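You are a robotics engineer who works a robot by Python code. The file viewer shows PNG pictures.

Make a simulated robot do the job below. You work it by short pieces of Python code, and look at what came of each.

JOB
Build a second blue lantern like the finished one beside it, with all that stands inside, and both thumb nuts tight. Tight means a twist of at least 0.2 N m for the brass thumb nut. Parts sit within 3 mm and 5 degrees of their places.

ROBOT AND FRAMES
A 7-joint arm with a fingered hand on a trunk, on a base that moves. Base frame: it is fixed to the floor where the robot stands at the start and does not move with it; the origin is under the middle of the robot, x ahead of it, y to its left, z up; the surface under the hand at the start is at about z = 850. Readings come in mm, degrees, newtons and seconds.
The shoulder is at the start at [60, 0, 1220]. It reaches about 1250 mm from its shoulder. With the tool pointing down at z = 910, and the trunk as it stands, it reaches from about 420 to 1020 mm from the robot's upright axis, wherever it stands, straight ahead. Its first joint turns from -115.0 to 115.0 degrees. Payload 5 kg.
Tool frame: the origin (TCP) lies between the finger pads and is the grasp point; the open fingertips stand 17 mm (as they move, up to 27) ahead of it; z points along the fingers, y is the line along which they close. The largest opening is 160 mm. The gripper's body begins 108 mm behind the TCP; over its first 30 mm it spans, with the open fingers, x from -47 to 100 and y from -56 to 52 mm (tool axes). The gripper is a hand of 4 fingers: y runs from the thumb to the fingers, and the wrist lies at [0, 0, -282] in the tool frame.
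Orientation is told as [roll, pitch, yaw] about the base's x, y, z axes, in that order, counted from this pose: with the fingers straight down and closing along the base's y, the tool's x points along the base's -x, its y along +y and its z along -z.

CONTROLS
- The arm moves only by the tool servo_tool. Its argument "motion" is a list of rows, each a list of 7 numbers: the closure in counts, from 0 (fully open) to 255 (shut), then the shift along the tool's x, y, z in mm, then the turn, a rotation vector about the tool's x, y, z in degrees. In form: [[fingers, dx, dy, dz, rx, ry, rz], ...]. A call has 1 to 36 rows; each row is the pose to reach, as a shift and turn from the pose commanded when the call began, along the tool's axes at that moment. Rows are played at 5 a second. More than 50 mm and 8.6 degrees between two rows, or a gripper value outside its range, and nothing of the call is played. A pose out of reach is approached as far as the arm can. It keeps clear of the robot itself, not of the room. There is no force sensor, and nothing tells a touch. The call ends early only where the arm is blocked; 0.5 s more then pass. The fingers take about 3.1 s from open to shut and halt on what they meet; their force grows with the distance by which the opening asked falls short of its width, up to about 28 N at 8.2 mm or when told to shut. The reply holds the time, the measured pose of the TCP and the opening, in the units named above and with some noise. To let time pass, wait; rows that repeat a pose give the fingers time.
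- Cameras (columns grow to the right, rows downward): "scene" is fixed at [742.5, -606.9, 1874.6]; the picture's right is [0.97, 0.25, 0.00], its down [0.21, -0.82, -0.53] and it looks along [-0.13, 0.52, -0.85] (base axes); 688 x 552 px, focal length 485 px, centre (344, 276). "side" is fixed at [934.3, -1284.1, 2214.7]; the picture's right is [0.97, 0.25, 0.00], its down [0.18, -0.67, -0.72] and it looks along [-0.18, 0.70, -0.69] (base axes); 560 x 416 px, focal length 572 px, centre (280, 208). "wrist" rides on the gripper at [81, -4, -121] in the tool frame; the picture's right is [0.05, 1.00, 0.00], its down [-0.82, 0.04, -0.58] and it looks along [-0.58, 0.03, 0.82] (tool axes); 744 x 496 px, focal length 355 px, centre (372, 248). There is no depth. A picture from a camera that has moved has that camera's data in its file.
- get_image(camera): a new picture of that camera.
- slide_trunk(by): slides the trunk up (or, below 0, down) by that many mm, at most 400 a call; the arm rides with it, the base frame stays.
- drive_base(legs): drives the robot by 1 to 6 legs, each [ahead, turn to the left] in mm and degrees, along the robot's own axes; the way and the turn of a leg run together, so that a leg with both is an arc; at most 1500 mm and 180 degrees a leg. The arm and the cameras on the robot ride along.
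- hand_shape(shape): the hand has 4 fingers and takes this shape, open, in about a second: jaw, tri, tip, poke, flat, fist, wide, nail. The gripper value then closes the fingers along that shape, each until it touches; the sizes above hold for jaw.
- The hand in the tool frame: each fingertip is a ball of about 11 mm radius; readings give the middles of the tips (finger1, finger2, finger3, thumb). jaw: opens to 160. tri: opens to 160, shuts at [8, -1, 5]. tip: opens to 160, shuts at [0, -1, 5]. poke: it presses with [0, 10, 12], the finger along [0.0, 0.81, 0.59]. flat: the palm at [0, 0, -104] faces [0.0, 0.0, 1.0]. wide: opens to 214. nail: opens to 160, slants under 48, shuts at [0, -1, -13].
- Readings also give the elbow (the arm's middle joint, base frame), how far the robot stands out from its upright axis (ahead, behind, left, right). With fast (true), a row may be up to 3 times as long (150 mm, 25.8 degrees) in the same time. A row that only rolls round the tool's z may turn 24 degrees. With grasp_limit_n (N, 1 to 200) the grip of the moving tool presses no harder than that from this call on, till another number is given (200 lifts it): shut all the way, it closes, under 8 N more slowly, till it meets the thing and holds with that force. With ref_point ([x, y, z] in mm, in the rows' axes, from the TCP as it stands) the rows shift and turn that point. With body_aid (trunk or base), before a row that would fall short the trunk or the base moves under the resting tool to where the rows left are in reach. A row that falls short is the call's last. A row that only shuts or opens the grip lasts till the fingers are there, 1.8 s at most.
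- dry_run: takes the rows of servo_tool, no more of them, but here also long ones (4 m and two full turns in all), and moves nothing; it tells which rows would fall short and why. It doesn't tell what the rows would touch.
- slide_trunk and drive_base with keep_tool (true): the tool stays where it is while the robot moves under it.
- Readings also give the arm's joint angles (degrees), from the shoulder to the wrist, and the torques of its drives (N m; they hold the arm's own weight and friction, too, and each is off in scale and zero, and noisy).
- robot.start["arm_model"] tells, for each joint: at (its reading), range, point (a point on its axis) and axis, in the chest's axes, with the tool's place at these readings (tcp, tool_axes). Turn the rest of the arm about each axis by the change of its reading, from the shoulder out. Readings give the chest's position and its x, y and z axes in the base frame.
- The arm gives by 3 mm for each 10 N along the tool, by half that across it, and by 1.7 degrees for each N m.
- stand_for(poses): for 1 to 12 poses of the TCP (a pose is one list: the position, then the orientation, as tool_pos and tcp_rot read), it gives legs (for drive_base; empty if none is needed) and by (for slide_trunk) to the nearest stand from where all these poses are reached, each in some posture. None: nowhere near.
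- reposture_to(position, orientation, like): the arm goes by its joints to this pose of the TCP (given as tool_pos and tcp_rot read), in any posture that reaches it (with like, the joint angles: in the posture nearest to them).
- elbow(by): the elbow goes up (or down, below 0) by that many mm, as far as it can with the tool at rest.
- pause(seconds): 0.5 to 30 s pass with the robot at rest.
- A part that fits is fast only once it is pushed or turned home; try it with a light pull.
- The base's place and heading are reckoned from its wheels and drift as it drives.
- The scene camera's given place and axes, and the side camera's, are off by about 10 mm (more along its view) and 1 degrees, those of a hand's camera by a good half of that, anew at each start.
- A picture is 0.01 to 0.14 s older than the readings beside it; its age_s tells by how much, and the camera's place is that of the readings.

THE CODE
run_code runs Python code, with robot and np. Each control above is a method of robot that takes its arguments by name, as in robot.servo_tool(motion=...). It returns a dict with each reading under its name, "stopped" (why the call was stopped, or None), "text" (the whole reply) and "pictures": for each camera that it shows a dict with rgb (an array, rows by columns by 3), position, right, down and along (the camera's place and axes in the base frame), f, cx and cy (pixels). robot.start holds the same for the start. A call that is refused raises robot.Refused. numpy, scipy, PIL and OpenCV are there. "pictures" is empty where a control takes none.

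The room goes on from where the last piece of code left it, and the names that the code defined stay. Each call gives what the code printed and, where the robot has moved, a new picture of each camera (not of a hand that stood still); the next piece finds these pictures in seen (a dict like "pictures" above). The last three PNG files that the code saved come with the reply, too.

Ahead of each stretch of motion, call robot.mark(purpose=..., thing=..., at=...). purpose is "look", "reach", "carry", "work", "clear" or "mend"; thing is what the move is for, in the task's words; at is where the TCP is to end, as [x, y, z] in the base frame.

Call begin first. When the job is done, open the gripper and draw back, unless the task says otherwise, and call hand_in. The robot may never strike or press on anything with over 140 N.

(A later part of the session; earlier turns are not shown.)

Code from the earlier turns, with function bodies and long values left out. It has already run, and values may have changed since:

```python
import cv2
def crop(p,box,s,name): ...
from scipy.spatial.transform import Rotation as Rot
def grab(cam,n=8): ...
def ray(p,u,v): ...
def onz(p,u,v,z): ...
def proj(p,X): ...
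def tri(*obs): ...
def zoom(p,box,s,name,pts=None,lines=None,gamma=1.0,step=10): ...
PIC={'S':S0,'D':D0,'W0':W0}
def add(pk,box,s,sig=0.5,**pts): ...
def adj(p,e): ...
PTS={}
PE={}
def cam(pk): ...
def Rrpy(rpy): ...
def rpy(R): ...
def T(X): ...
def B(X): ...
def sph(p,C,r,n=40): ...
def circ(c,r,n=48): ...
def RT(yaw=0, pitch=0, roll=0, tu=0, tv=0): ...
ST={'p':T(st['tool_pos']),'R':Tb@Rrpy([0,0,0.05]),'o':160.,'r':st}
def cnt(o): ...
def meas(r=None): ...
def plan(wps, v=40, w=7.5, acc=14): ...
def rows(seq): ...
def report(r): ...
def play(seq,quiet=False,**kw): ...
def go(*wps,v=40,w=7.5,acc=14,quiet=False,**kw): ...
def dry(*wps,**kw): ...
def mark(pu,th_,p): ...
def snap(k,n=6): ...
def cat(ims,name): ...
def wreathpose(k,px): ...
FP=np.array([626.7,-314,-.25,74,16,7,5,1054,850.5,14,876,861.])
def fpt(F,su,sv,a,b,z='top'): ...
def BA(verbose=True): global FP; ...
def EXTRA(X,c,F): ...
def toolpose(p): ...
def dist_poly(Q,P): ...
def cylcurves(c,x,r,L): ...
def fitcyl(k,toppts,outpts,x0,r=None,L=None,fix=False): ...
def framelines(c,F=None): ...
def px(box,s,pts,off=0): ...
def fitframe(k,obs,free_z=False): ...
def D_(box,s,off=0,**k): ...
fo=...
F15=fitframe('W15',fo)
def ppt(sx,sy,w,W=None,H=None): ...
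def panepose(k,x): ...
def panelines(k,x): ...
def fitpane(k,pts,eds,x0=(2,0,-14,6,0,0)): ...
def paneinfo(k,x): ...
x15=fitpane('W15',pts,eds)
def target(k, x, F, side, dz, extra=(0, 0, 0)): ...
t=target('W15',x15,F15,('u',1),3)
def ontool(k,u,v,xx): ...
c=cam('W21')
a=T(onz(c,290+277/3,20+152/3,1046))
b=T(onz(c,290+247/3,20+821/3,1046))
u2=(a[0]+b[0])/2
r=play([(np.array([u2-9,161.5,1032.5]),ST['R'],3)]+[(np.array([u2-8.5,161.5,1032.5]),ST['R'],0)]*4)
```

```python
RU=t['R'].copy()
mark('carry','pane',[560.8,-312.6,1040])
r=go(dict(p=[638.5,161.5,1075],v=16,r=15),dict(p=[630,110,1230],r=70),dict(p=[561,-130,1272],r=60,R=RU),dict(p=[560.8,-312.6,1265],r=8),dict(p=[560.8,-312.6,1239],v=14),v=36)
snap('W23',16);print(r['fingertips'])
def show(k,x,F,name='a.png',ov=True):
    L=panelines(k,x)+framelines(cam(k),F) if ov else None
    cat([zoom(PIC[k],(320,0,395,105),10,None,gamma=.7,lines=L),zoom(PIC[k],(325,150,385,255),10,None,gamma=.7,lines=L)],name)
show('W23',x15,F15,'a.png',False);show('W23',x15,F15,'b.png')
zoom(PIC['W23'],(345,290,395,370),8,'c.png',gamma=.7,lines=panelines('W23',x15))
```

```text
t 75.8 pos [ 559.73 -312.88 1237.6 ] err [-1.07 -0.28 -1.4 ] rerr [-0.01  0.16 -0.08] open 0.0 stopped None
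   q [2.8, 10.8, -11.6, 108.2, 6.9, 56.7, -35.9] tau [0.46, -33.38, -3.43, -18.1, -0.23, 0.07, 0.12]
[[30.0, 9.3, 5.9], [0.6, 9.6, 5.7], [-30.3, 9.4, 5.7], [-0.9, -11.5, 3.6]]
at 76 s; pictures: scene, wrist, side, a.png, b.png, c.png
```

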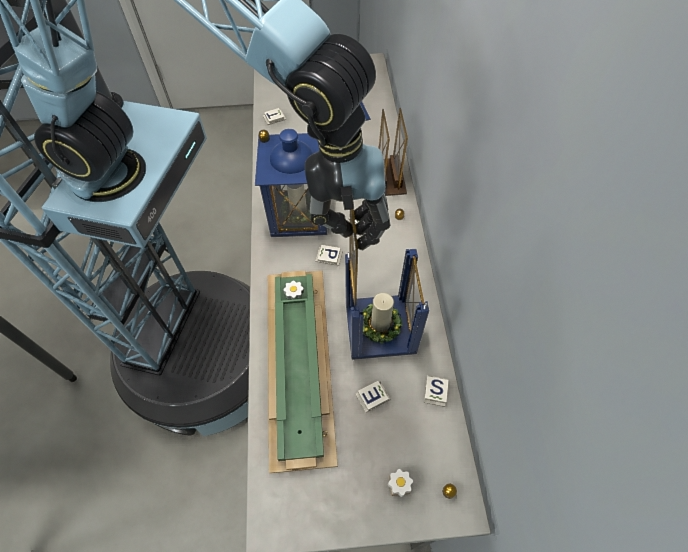

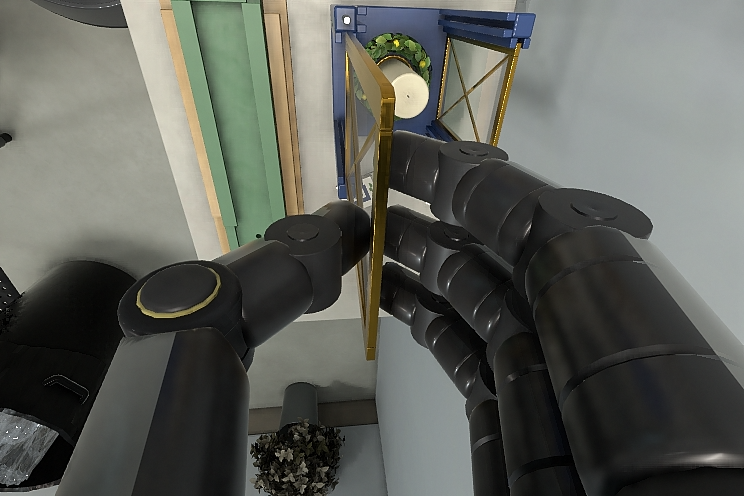

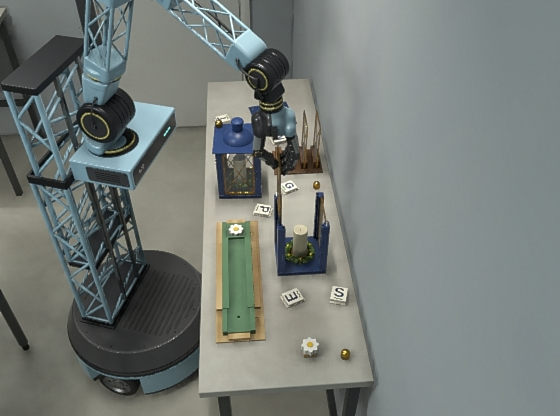

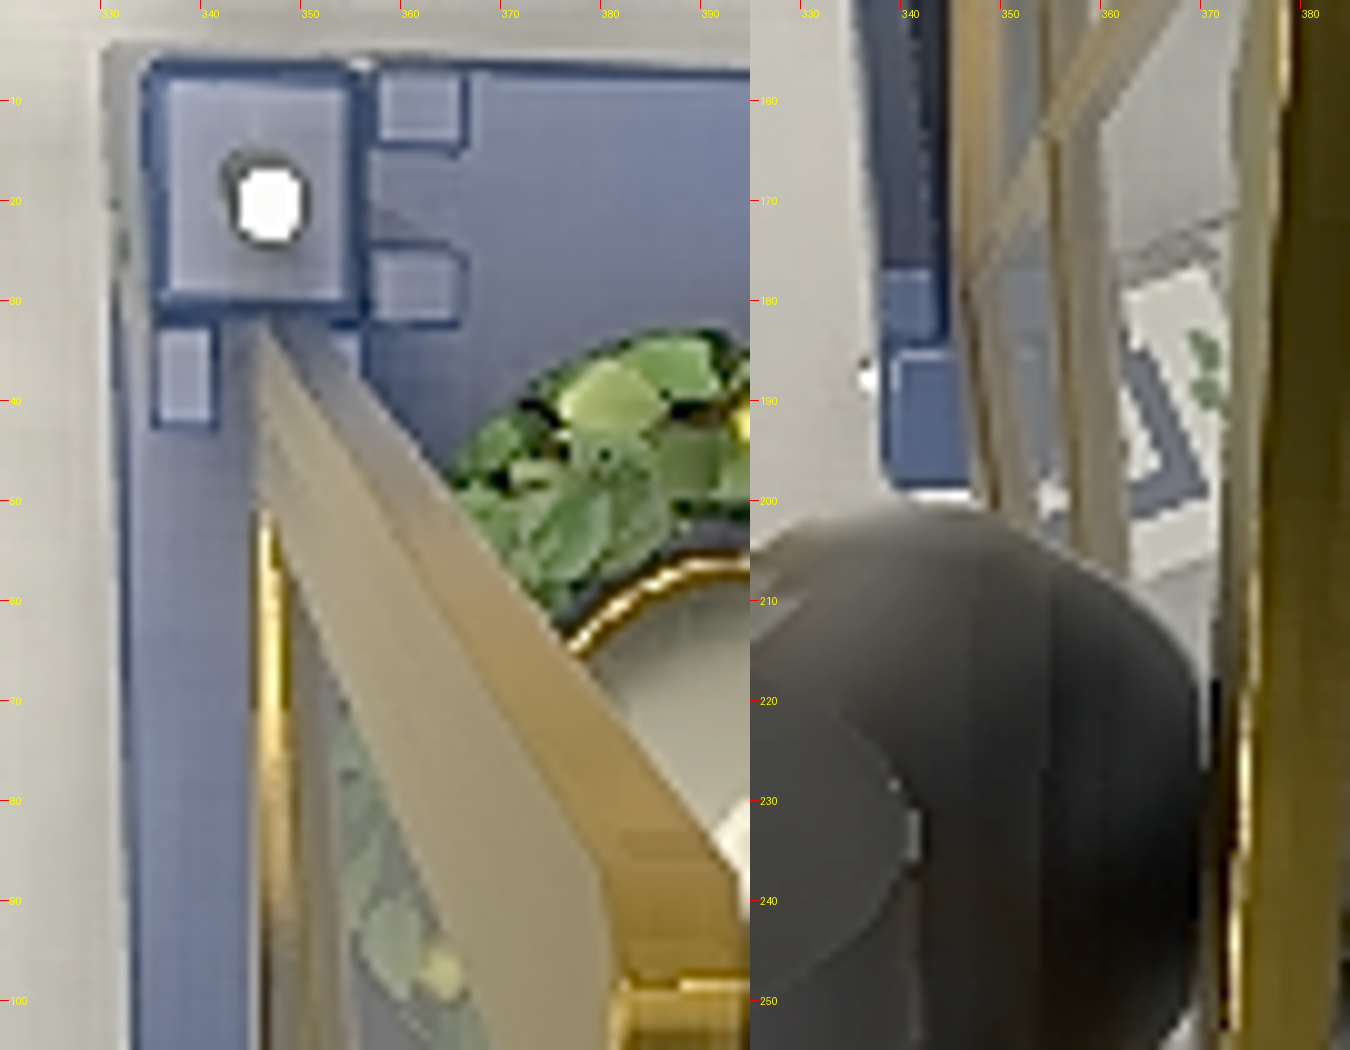

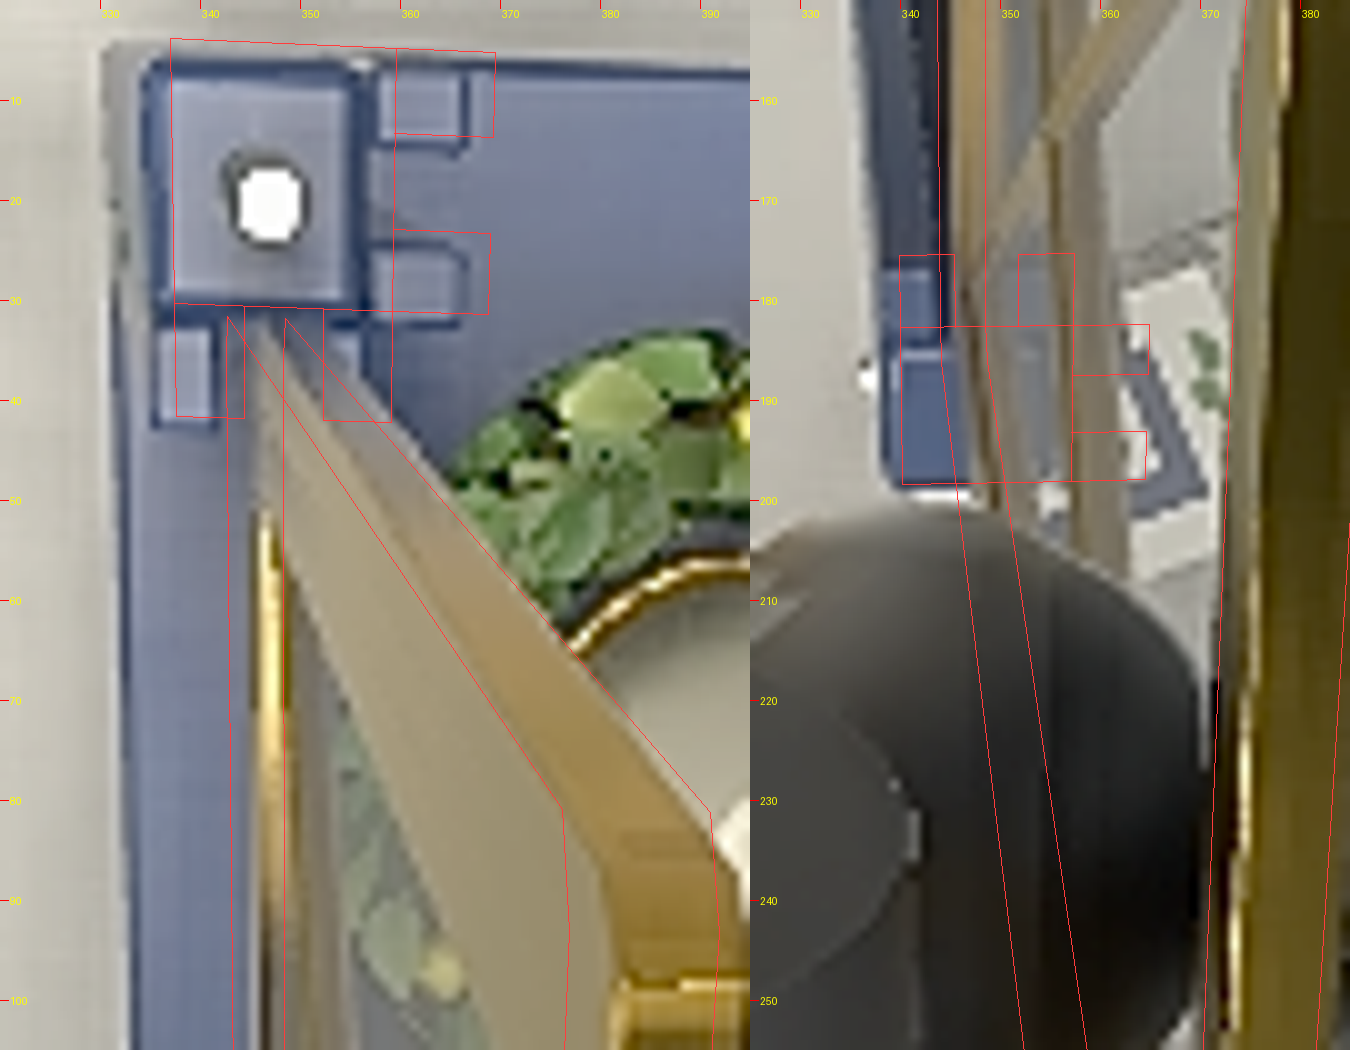

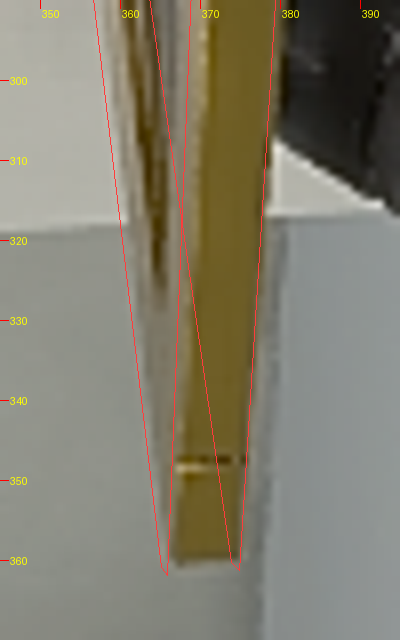

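```python
a_=(320,0);b_=(325,150);c_=(345,290)
fo={**D_(a_,10,tBL=(141,57),BL_0_l=(152,430),BL_t_l=(219,431),BL_l_0=(469,66),BL_l_t=(468,155),BL_l_ct=(467,246),BL_l_c=(465,328),studBL=(270,203)),
**D_(b_,10,750,FL_0_l=(878,268),FL_t_l=(937,267),tFL=(883,493),FL_0_c=(880,343))}
F23=fitframe('W23',fo)
pts=[((1,-1,'b'),px(a_,10,(255,318))[0]),((1,-1,'T'),px(a_,10,(611,982))[0]),((1,-1,'t'),px(a_,10,(598,855))[0]),((1,1,'t'),px(a_,10,(733,855))[0]),((-1,-1,'T'),px(c_,8,(173,565))[0]),((-1,1,'T'),px(c_,8,(243,562))[0])]
eds={'botL':np.r_[px(a_,10,[(254,450),(252,700),(252,1000)]),px(b_,10,[(950,100),(951,220)],750)],'farL':np.r_[px(b_,10,[(957,330),(980,490)],750),px(c_,8,[(127,220)])],'topR':px(c_,8,[(272,150),(257,350)]),'nearR':px(a_,10,[(450,470),(580,660)]),'nearL':px(a_,10,[(400,535),(510,715)])}
x23=fitpane('W23',pts,eds);paneinfo('W23',x23)
t=target('W23',x23,F23,('u',-1),3);print(t['p']-ST['p'])
show('W23',x23,F23,'b.png')
```

```text
W23 frame [ 624.72 -313.03   -0.28 1056.42] rms 0.21252260273742957
W23 pane [  1.11   1.17 -16.06   5.74   0.02  -0.04 115.99 190.08] sd [0.28 0.08 0.43 0.05 0.14 0.07 0.4  0.71] 
  res [ 0.11 -1.05 -1.31 -1.35 -0.07  0.1   2.17  0.82 -0.39  0.09 -0.17 -0.31 -0.06  0.46  0.47  1.    0.75  1.02  2.13  0.08  0.44  0.4   2.78 -1.22
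  0.92  0.19 -0.02  0.12]
top [ 558.82 -312.31 1254.66] bottom [ 558.74 -310.47 1064.6 ] corners [ 559.43 -252.48 1065.16] [ 558.05 -368.46 1064.04] down [ -0.02   0.55 -57.29] xdir [ 0.68 57.29  0.55]
foot off [0.87 2.23 8.17] turn [-0.55 -0.02  0.4 ]
[-0.92 -0.55 -5.16]
at 76 s; pictures: b.png
```

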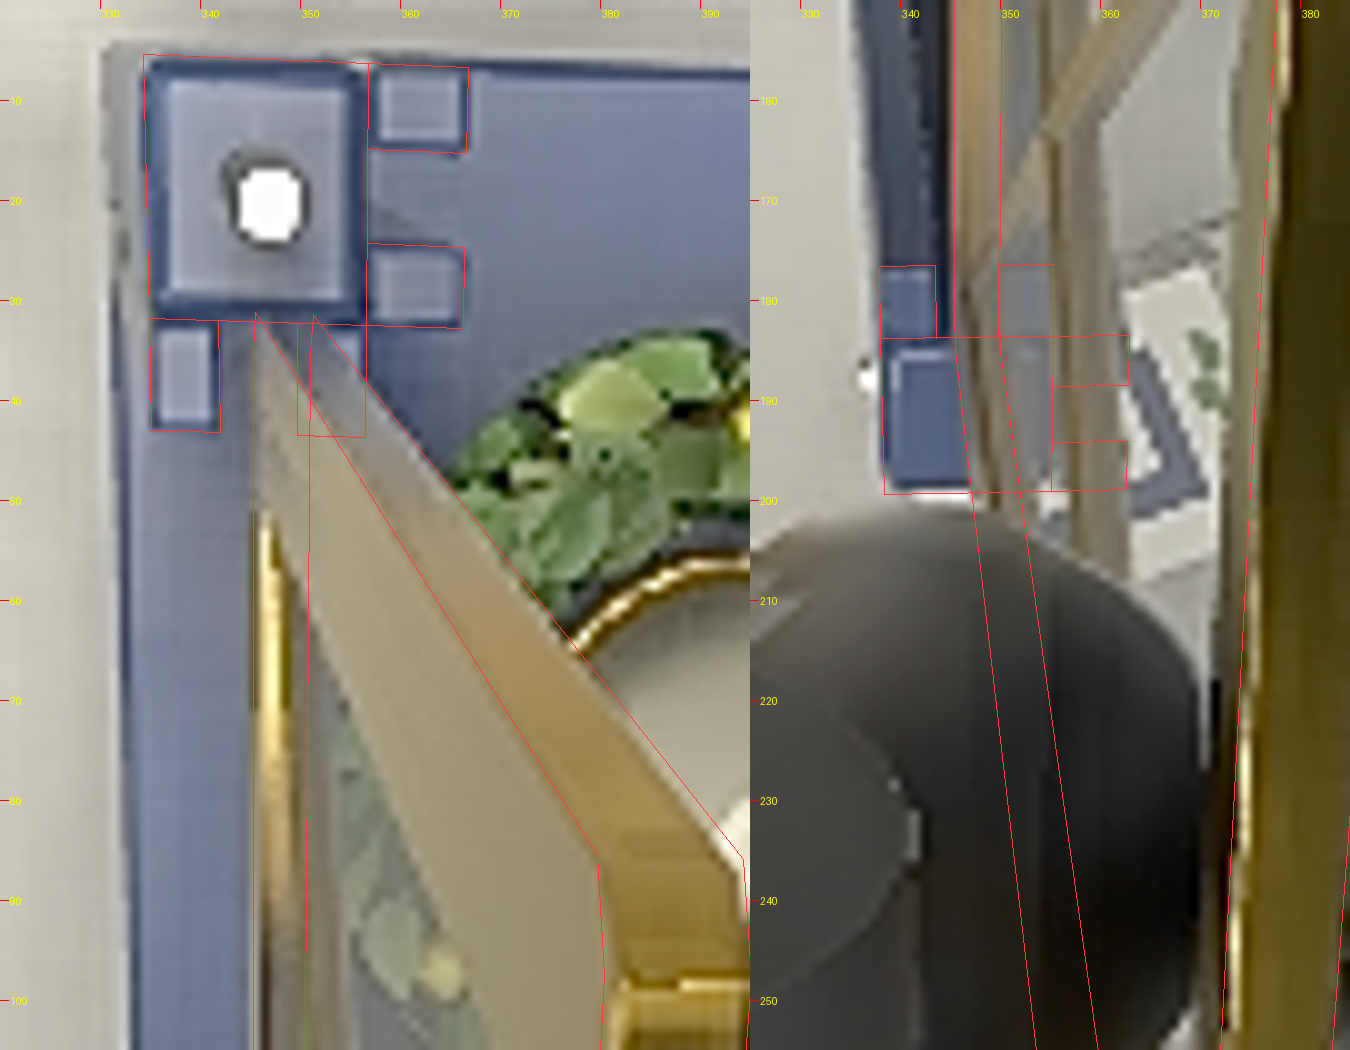

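```python
def shift(k1,k2,box,m=12):
    g=lambda k:cv2.cvtColor(PIC[k]['rgb'],cv2.COLOR_RGB2GRAY).astype(np.float32)
    a=g(k1)[box[1]:box[3],box[0]:box[2]];b=g(k2)[box[1]-m:box[3]+m,box[0]-m:box[2]+m]
    s=cv2.matchTemplate(b,a,cv2.TM_CCOEFF_NORMED);j,i=np.unravel_index(s.argmax(),s.shape);return i-m,j-m,float(s.max())
def insert(t,k,kn,box):
    p0=t['p']
    r=go(dict(p=p0,R=t['R'],v=3),dict(p=p0-[0,0,9],v=3),dict(p=p0-[0,0,24],v=8));snap(kn,6)
    sh=shift(k,kn,box);ez=meas()[0][2]-ST['p'][2];print('shift',sh,'ez',ez,r['fingertips'])
    return abs(sh[0])<=3 and abs(sh[1])<=3 and ez<2.2
t['p']=t['p']+[-.1,.3,0]
ok=insert(t,'W23','W24',(376,88,398,140))
if ok:
    r=go(dict(p=np.r_[t['p'][:2],1054],v=26),dict(p=np.r_[t['p'][:2],1041],v=6));snap('W25',6);print(r['fingertips'],shift('W23','W25',(380,112,392,140)))
    cat([zoom(PIC['W25'],(320,0,460,160),5,None,gamma=.7),zoom(PIC['W25'],(320,280,430,440),5,None,gamma=.7)],'a.png')
else: show('W24',x23,F23,'a.png')
```

```text
t 77.7 pos [ 559.5  -313.54 1210.3 ] err [-0.27 -0.69  0.46] rerr [ 0.05  0.19 -0.08] open 0.0 stopped None
   q [2.9, 12.1, -11.4, 110.4, 7.0, 53.1, -36.6] tau [1.1, -33.39, -4.07, -18.87, -0.16, 0.26, 0.13]
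shift (np.int64(0), np.int64(0), 0.9506483674049377) ez 0.4559598713037758 [[30.0, 9.3, 5.9], [0.6, 9.6, 5.7], [-30.3, 9.4, 5.7], [-0.9, -11.5, 3.6]]
t 80.1 pos [ 560.93 -313.39 1040.9 ] err [ 1.15 -0.55 -0.1 ] rerr [ 0.05 -0.01 -0.08] open 0.0 stopped None
   q [4.7, 24.1, -9.8, 118.5, 13.5, 33.3, -43.3] tau [1.04, -39.16, -4.07, -15.33, 0.06, -0.08, 0.02]
[[30.0, 9.3, 5.9], [0.4, 8.3, 6.1], [-30.3, 9.4, 5.7], [-0.9, -11.5, 3.6]] (np.int64(0), np.int64(0), 0.6776587963104248)
at 80 s; pictures: scene, wrist, side, a.png
```

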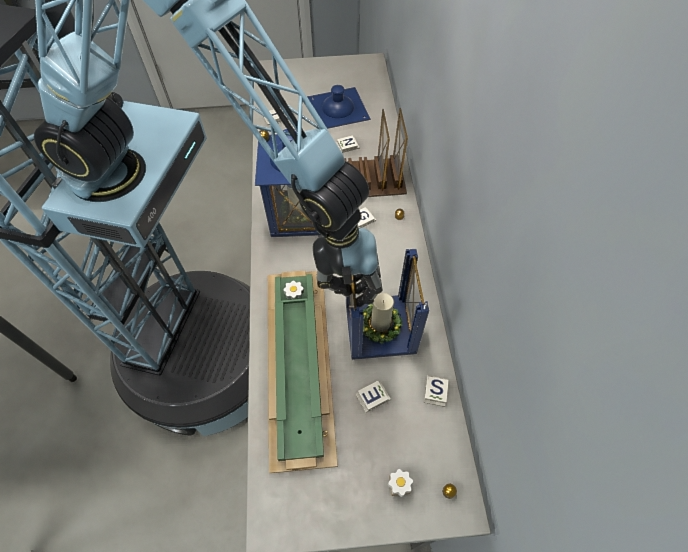

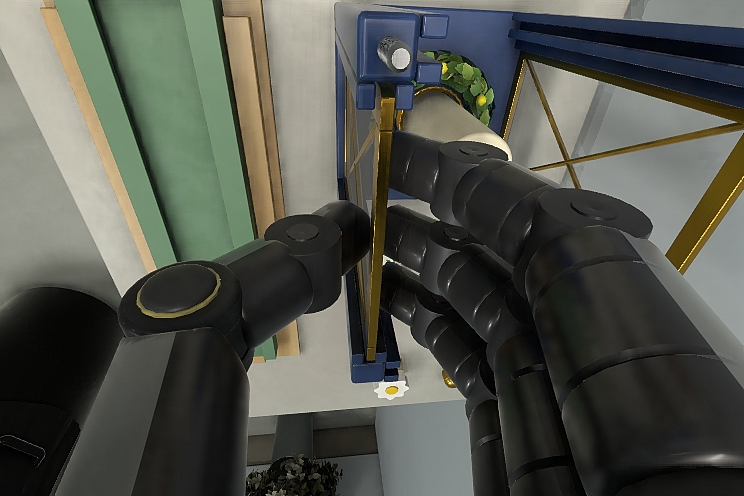

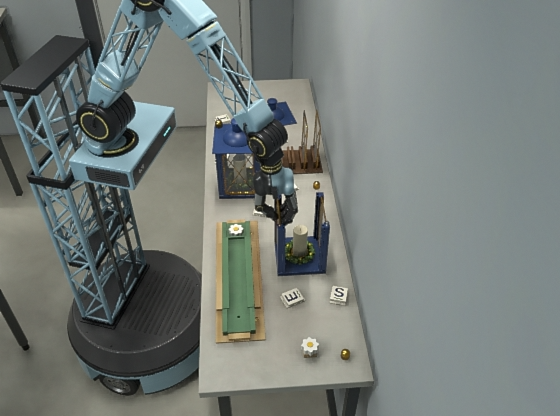

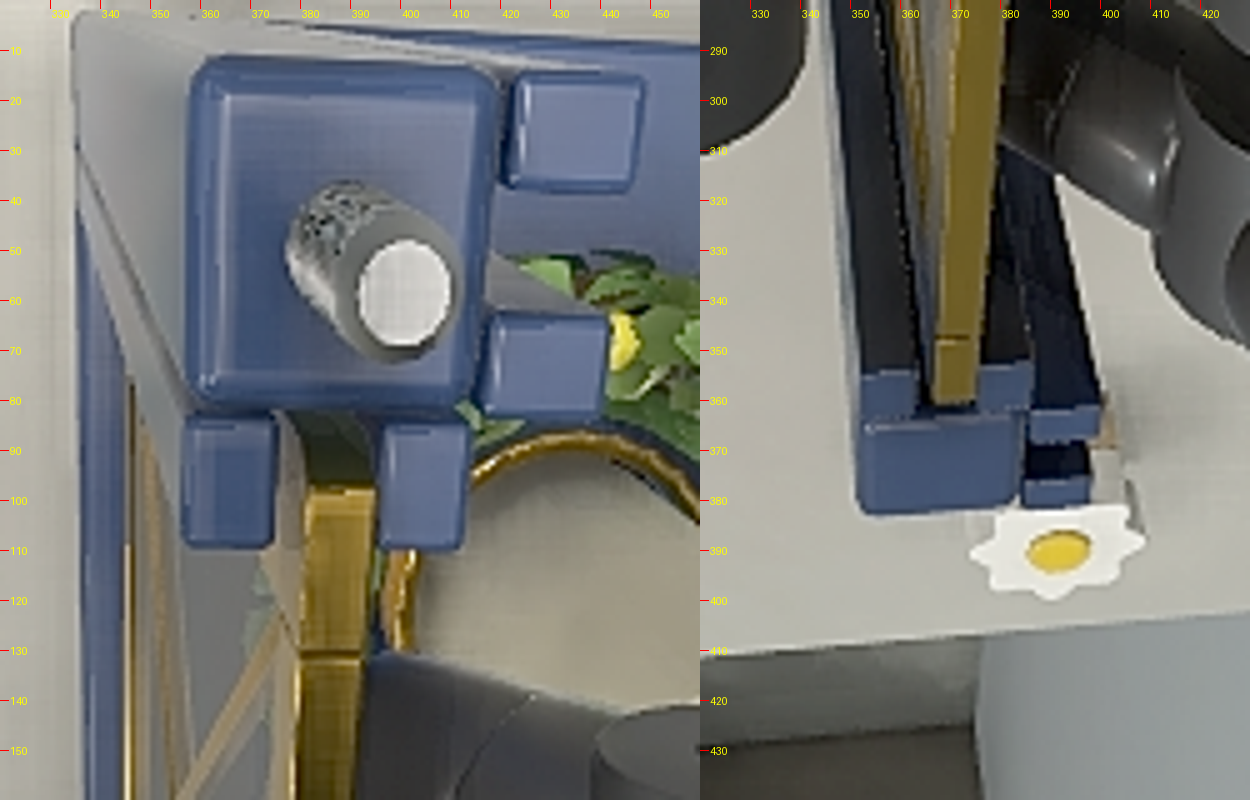

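```python
c=cam('W22');print(T(onz(c,566,97,1046)),T(onz(c,707,100,1046)))
mark('clear','pane',[556,-313,1100])
r=play([(ST['p'],ST['R'],16)]);snap('W26',6)
mark('reach','pane',[685,161,1033])
r=go(dict(p=[557.5,-313,1065],v=18),dict(p=[560,-305,1112],r=25),dict(p=[686,161.5,1108],r=30,R=RT(-90.6,tv=-6),o=13),dict(p=[687.5,161.5,1075]));snap('W27',6);print(r['fingertips'])
zoom(PIC['W26'],(320,0,460,160),5,'a.png',gamma=.7)
c=cam('W27');zoom(PIC['W27'],(290,20,560,360),3,'b.png',gamma=.8,step=20,pts=proj(c,[PTS[n] for n in['p4n','p4f','kFL','kBL']]))
```

```text
[ 692.86  216.15 1046.  ] [ 739.19  215.59 1046.  ]
t 81.5 pos [ 561.12 -313.46 1040.8 ] err [ 1.34 -0.61 -0.2 ] rerr [ 0.05 -0.11 -0.08] open 15.0 stopped None
   q [4.7, 24.1, -9.8, 118.5, 13.5, 33.2, -43.3] tau [1.22, -37.05, -3.03, -14.66, -0.22, 0.17, 0.19]
t 85.7 pos [ 687.71  161.08 1073.6 ] err [ 0.21 -0.42 -1.4 ] rerr [-0.26  0.1  -0.2 ] open 13.0 stopped None
   q [-39.5, 27.4, -4.7, 106.9, 0.4, 40.2, 16.9] tau [1.11, -41.37, -3.82, -15.98, -0.31, 0.04, 0.12]
[[30.2, 17.0, 6.1], [0.1, 18.5, 6.5], [-29.6, 18.2, 6.9], [0.3, -20.8, 3.9]]
at 86 s; pictures: scene, wrist, side, a.png, b.png
```

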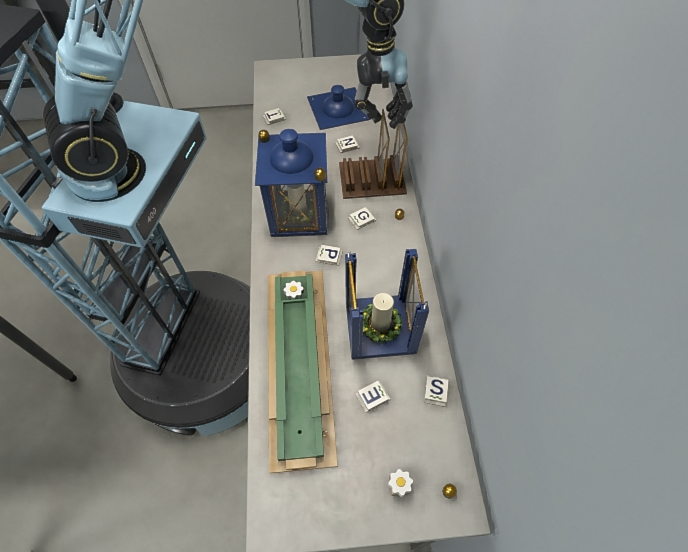

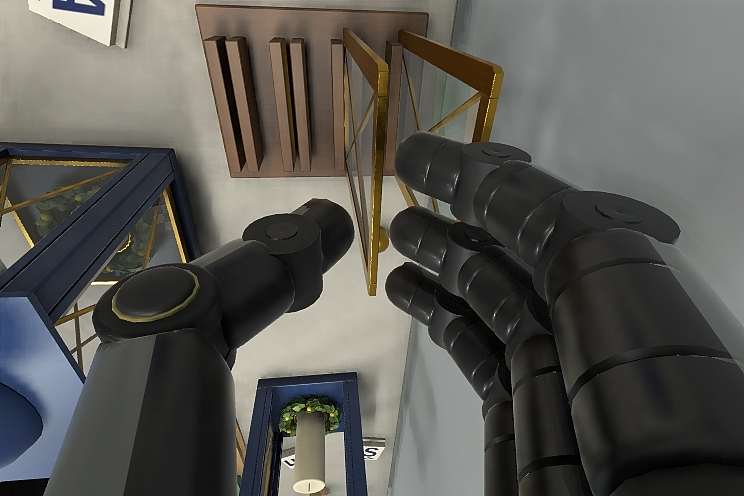

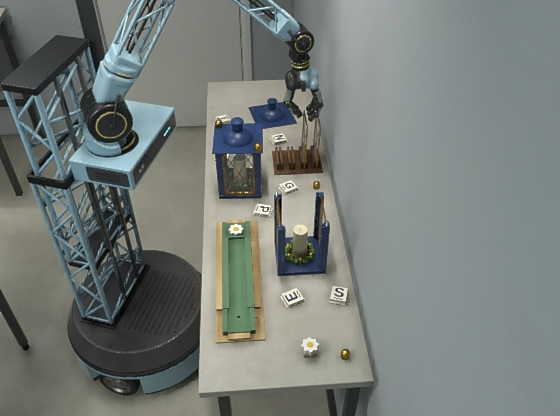

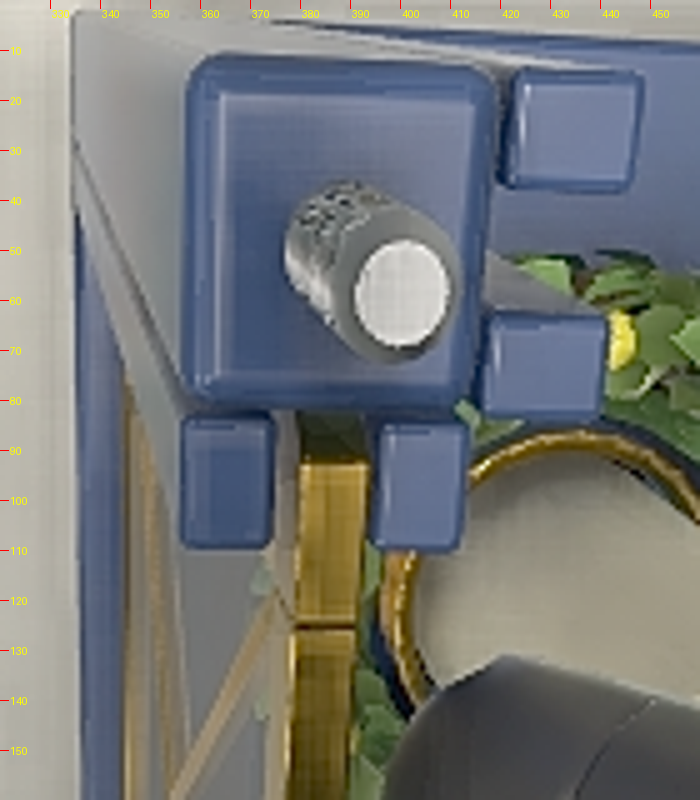

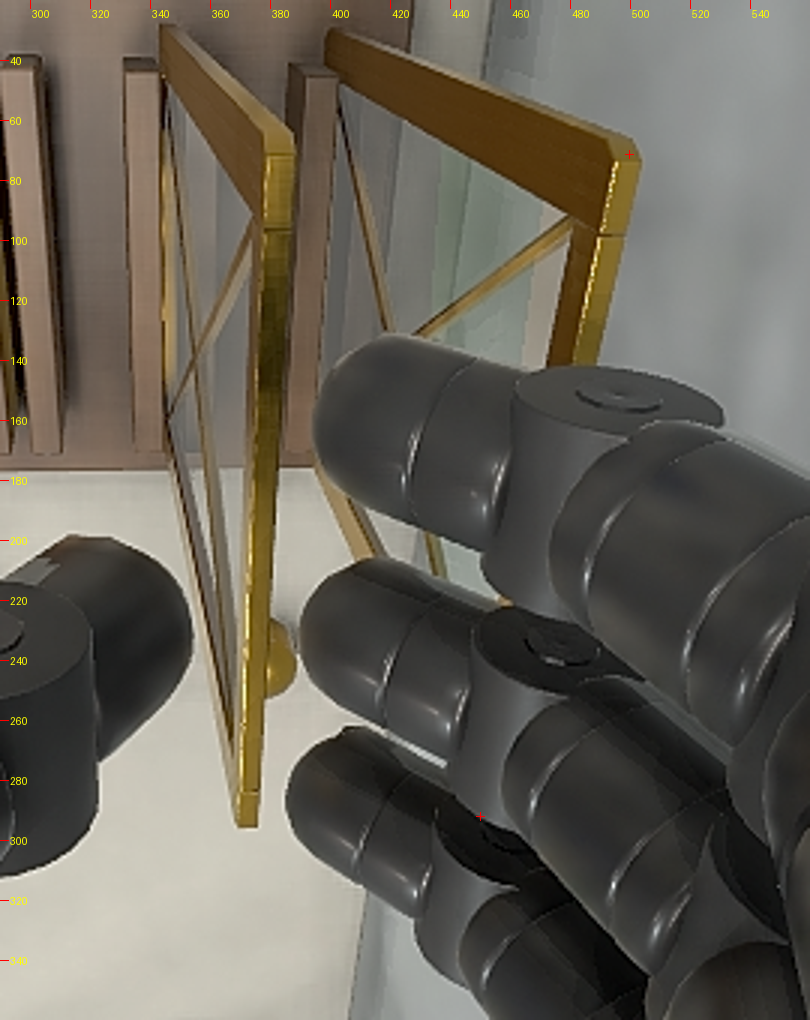

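```python
RU2=t['R'].copy()
c=cam('W27');a=T(onz(c,290+280/3,20+153/3,1046));b=T(onz(c,290+247/3,20+826/3,1046));print(a,b,toolpose(PIC['W27'])[0]);u2=(a[0]+b[0])/2
assert abs(u2-693)<2
r=go(dict(p=[u2-2,161.5,1051],v=12,r=4),dict(p=[u2-10,161.5,1042],v=7,r=4),dict(p=[u2-10.5,161.5,1033],v=7))
r=play([(np.array([u2-8.5,161.5,1032.5]),ST['R'],3)]+[(np.array([u2-8,161.5,1032.5]),ST['R'],0)]*4);print(r['fingertips']);snap('W28')
sh=shift('W22','W28',(372,84,398,135));print(sh);ft=np.array(r['fingertips'])
assert abs(sh[0])<5 and abs(sh[1])<8 and sh[2]>.6 and ft[0,1]>6 and ft[2,1]>6
RV=Rot.from_euler('z',90,degrees=True).as_matrix()@RU2
mark('carry','pane',[625.4,-381,1040])
wps=[dict(p=[u2-9,161.5,1075],v=16,r=15),dict(p=[672,110,1235],r=70),dict(p=[626,-250,1274],r=60,R=RV),dict(p=[625.4,-381,1268],r=8),dict(p=[625.4,-381,1240],v=14)]
dry(*wps,v=36);r=go(*wps,v=36)
snap('W29',16);print(r['fingertips'])
show('W29',x23,FP,'a.png',False);show('W29',x23,FP,'b.png')
zoom(PIC['W29'],(345,290,395,370),8,'c.png',gamma=.7)
```

```text
[ 692.89  216.44 1046.  ] [ 692.33  103.23 1046.  ] [ 687.62  160.23 1074.62]
t 87.4 pos [ 682.29  159.77 1031.7 ] err [ 0.18 -1.73 -1.3 ] rerr [-0.16  0.1  -0.2 ] open 13.0 stopped None
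   q [-39.4, 30.1, -4.4, 108.8, 0.5, 35.5, 17.0] tau [1.92, -43.28, -3.23, -15.85, -0.26, 0.2, 0.07]
t 88.8 pos [ 685.37  161.04 1030.2 ] err [ 0.76 -0.46 -2.3 ] rerr [-0.16  0.   -0.2 ] open 0.0 stopped None
   q [-39.3, 30.3, -4.4, 108.5, 0.6, 35.6, 17.0] tau [1.39, -44.59, -2.58, -15.37, -0.31, 0.02, 0.11]
[[30.6, 10.1, 5.6], [-0.5, 9.6, 5.0], [-30.0, 9.9, 5.8], [-0.2, -11.3, 4.4]]
(np.int64(3), np.int64(0), 0.7629275321960449)
27 every row is in reach
fingertips at the last pose, as now bent (base frame): [[683.0, -157.0, 1235.0], [712.0, -148.0, 1235.0], [740.0, -138.0, 1235.0], [718.0, -168.0, 1235.0]]
t 94.7 pos [ 625.62 -382.31 1240.9 ] err [ 0.22 -1.31  0.9 ] rerr [-0.29 -0.05 -0.18] open 0.0 stopped None
   q [9.4, 24.8, -8.4, 87.7, 8.7, 71.4, -129.0] tau [0.89, -43.73, -4.35, -19.13, -0.26, 0.52, 0.21]
[[30.6, 10.1, 5.6], [-0.5, 9.6, 5.0], [-30.0, 9.9, 5.8], [-0.2, -11.3, 4.4]]
at 95 s; pictures: scene, wrist, side, a.png, b.png, c.png
```

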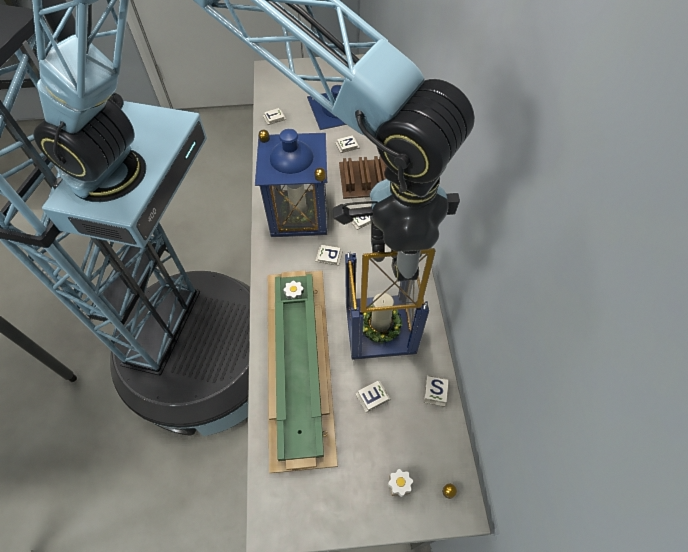

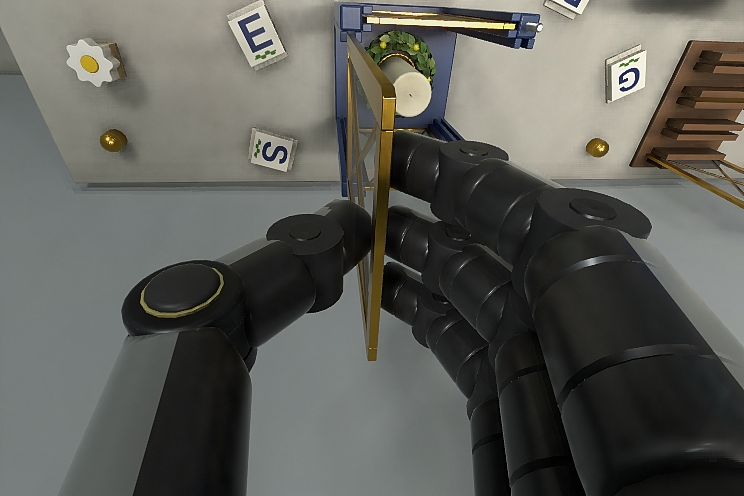

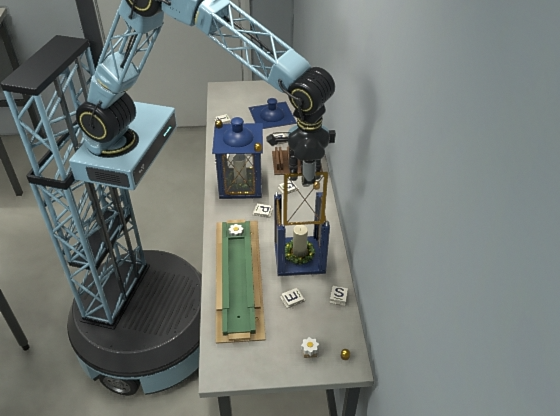

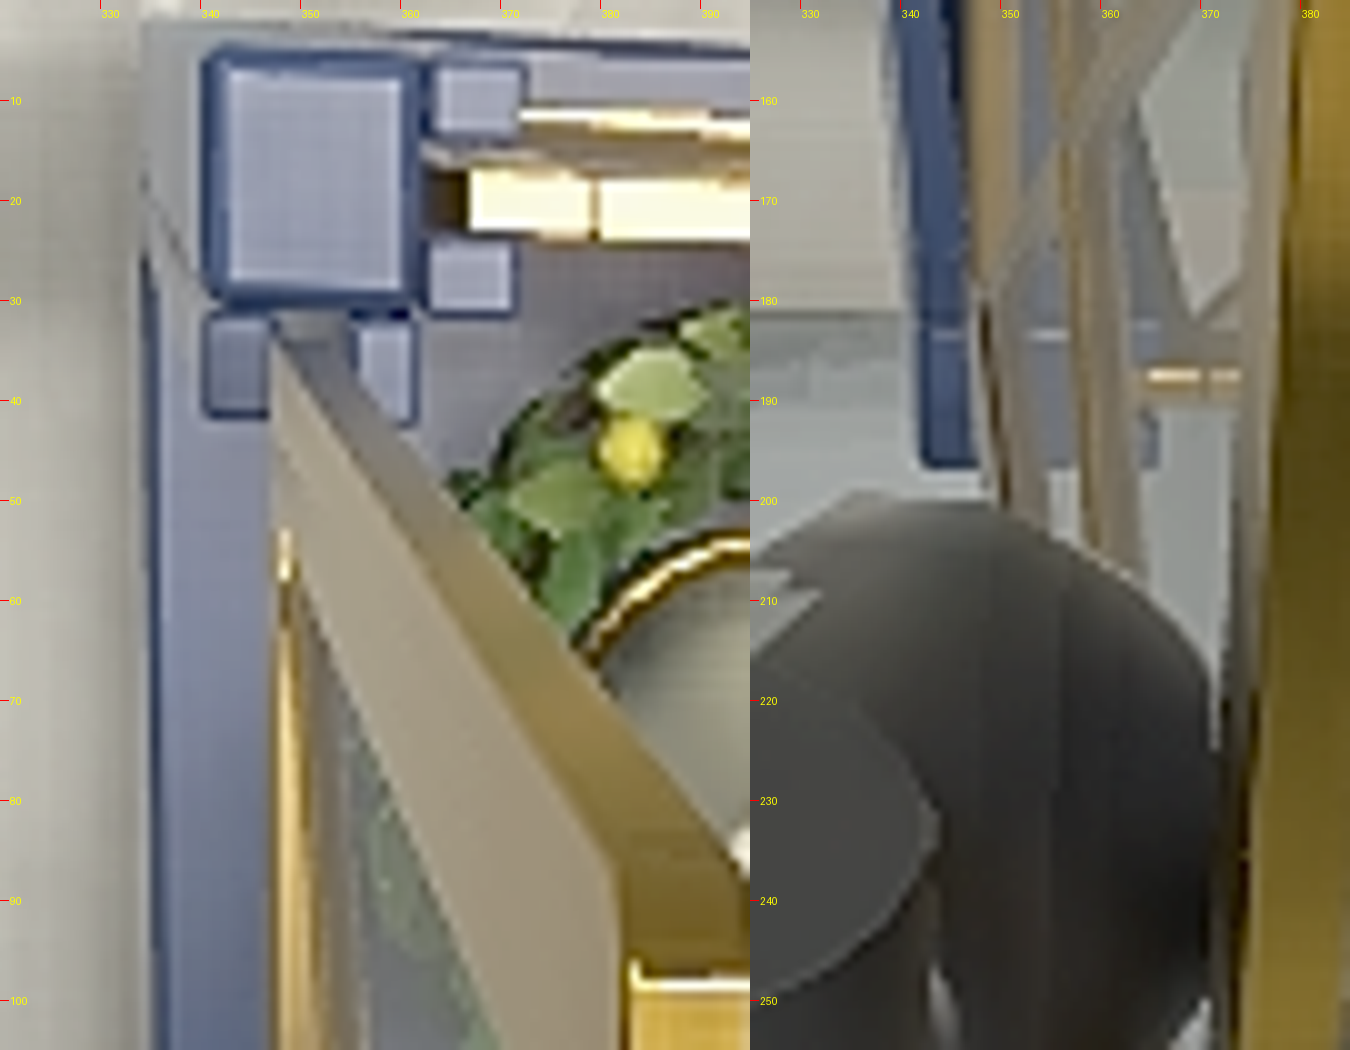

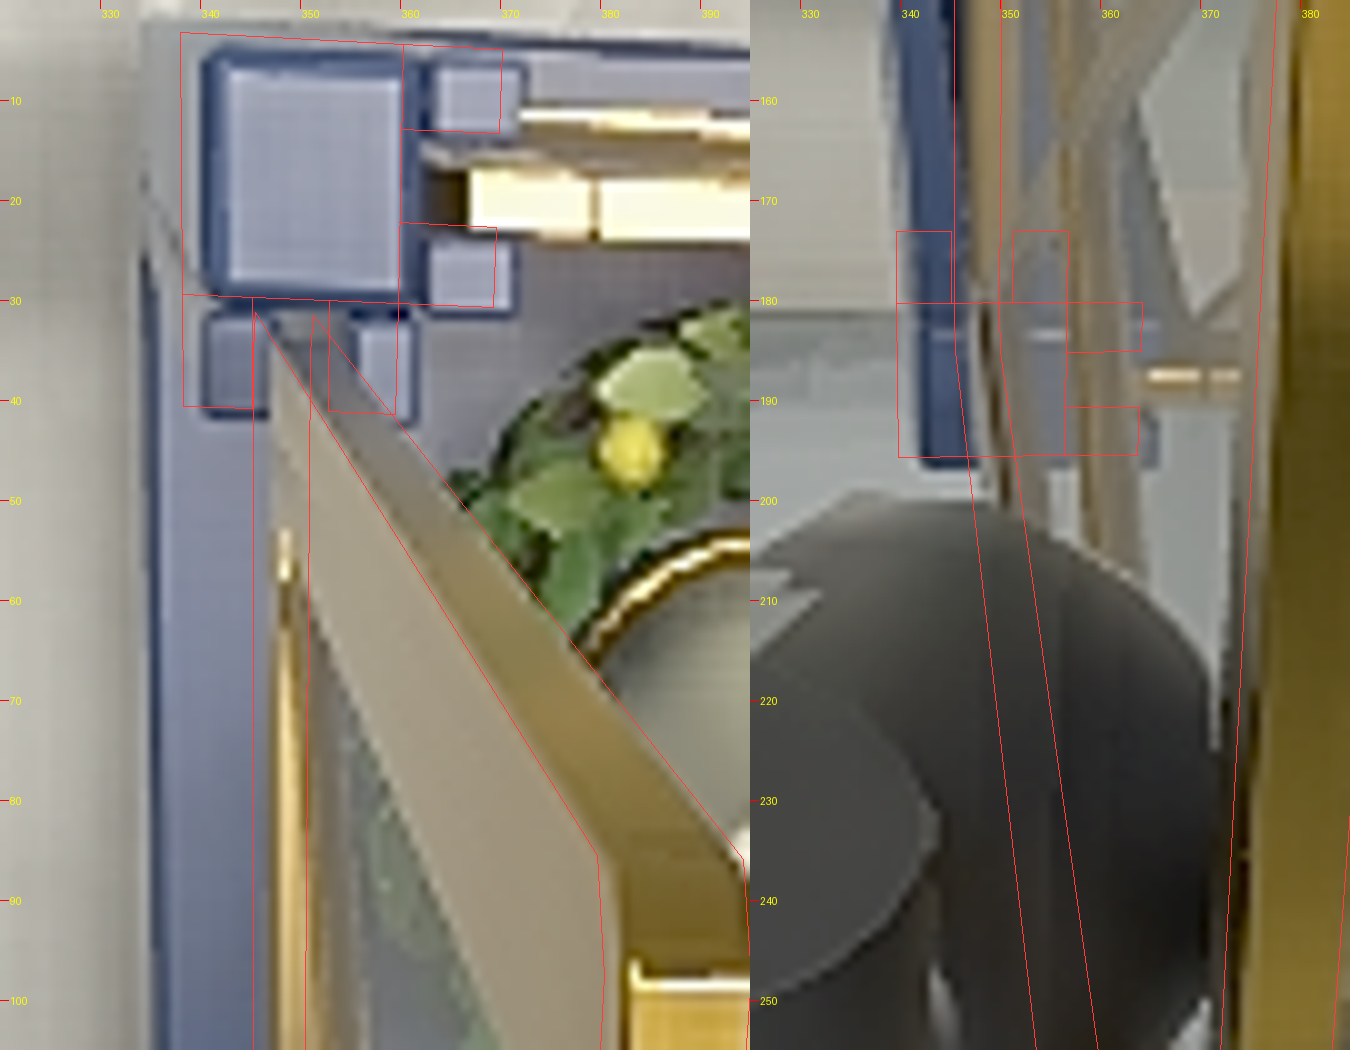

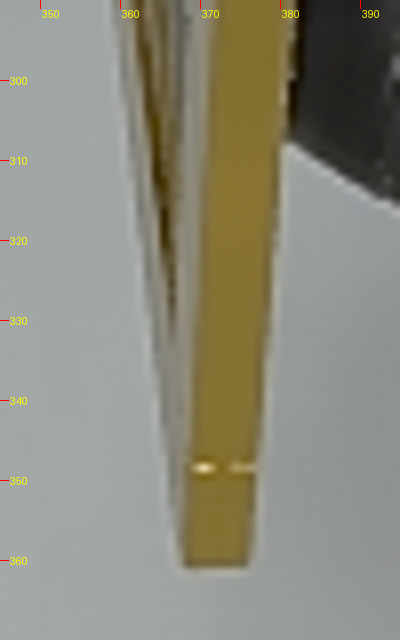

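```python
fo={**D_(a_,10,tFL=(201,45),FL_l_0=(201,419),FL_l_c=(419,427),FL_0_l=(528,60),FL_t_l=(525,146),FL_ct_l=(521,240),FL_c_l=(519,320),FL_c_c=(421,308)),
**D_(b_,10,750,tFR=(920,469),FR_0_l=(1161,468),FR_c_l=(1162,320))}
F29=fitframe('W29',fo)
pts=[((1,-1,'b'),px(a_,10,(272,337))[0]),((1,1,'b'),px(a_,10,(330,340))[0]),((1,-1,'T'),px(a_,10,(624,972))[0]),((1,-1,'t'),px(a_,10,(613,865))[0]),((-1,-1,'T'),px(c_,8,(182,569))[0]),((-1,1,'T'),px(c_,8,(251,568))[0])]
eds={'botL':np.r_[px(a_,10,[(271,450),(270,700),(269,1000)]),px(b_,10,[(965,100),(966,220)],750)],'farL':np.r_[px(b_,10,[(970,330),(989,490)],750),px(c_,8,[(127,150),(160,400)])],'topR':px(c_,8,[(284,150),(268,350)]),'nearR':px(a_,10,[(440,485),(600,682)]),'nearL':px(a_,10,[(400,535),(510,710)])}
x29=fitpane('W29',pts,eds);paneinfo('W29',x29)
t=target('W29',x29,F29,('v',-1),3);print(t['p']-ST['p'])
show('W29',x29,F29,'b.png')
```

```text
W29 frame [ 627.   -312.45   -0.12 1056.38] rms 0.3009661007295481
W29 pane [  0.79   1.67 -15.75   5.53  -0.36  -0.11 116.03 190.11] sd [0.29 0.07 0.42 0.05 0.08 0.07 0.4  0.71] 
  res [-0.05  0.38 -0.18  0.24 -1.13  2.07 -0.27 -0.19 -0.07  0.27  0.39 -0.6  -0.28 -0.09  0.08  0.94  0.66  1.14  1.27 -0.45  0.83  0.01  0.28 -1.15
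 -1.16  0.27 -0.41  0.07  0.15]
top [ 625.49 -381.9  1257.09] bottom [ 626.78 -381.05 1067.  ] corners [ 568.77 -380.93 1066.61] [ 684.8  -381.17 1067.39] down [  0.39   0.26 -57.29] xdir [-57.3    0.12  -0.39]
foot off [-0.08 -1.76 10.62] turn [-0.26  0.39  0.  ]
[ 1.26  2.54 -7.62]
at 95 s; pictures: b.png
```

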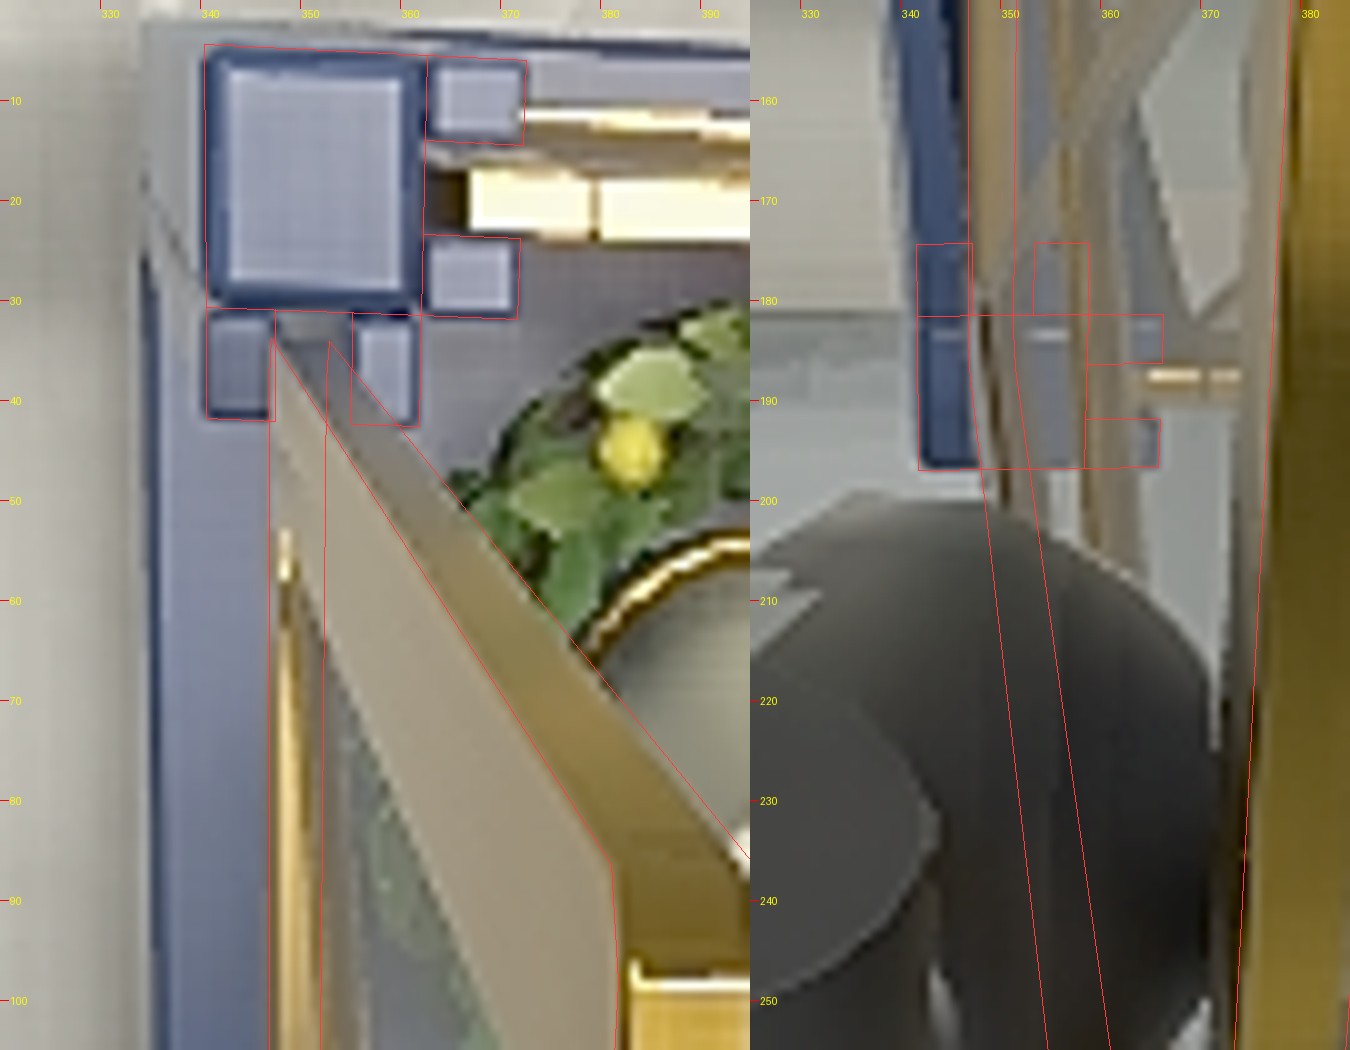

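```python
t['p']=t['p']+[-.2,0,0]
ok=insert(t,'W29','W30',(378,88,400,140))
if ok:
    r=go(dict(p=np.r_[t['p'][:2],1053],v=26),dict(p=np.r_[t['p'][:2],1040],v=6));snap('W31',6);print(r['fingertips'],shift('W29','W31',(382,112,394,140)))
    cat([zoom(PIC['W31'],(320,0,460,160),5,None,gamma=.7),zoom(PIC['W31'],(320,280,430,440),5,None,gamma=.7)],'a.png')
else: show('W30',x29,F29,'a.png')
```

```text
t 96.8 pos [ 625.71 -379.59 1208.1 ] err [-0.76 -1.13 -0.28] rerr [ 0.07  0.06 -0.18] open 0.0 stopped None
   q [9.4, 26.1, -8.0, 89.9, 8.6, 68.2, -128.9] tau [2.12, -42.67, -4.02, -18.57, -0.26, 0.86, 0.26]
shift (np.int64(0), np.int64(0), 0.7540922164916992) ez -0.2758523524139491 [[30.6, 10.1, 5.6], [-0.5, 9.6, 5.0], [-30.0, 9.9, 5.8], [-0.2, -11.3, 4.4]]
t 99.3 pos [ 625.93 -379.56 1040.  ] err [-0.53 -1.1   0.  ] rerr [ 0.07  0.06 -0.18] open 0.0 stopped None
   q [10.5, 35.5, -6.5, 97.5, 10.7, 51.4, -131.6] tau [1.46, -47.79, -3.98, -16.23, -0.22, 0.97, 0.11]
[[30.6, 10.1, 5.6], [-0.5, 9.6, 5.0], [-30.0, 9.9, 5.8], [-0.2, -11.3, 4.4]] (np.int64(-1), np.int64(0), 0.7988144159317017)
at 99 s; pictures: scene, wrist, side, a.png
```

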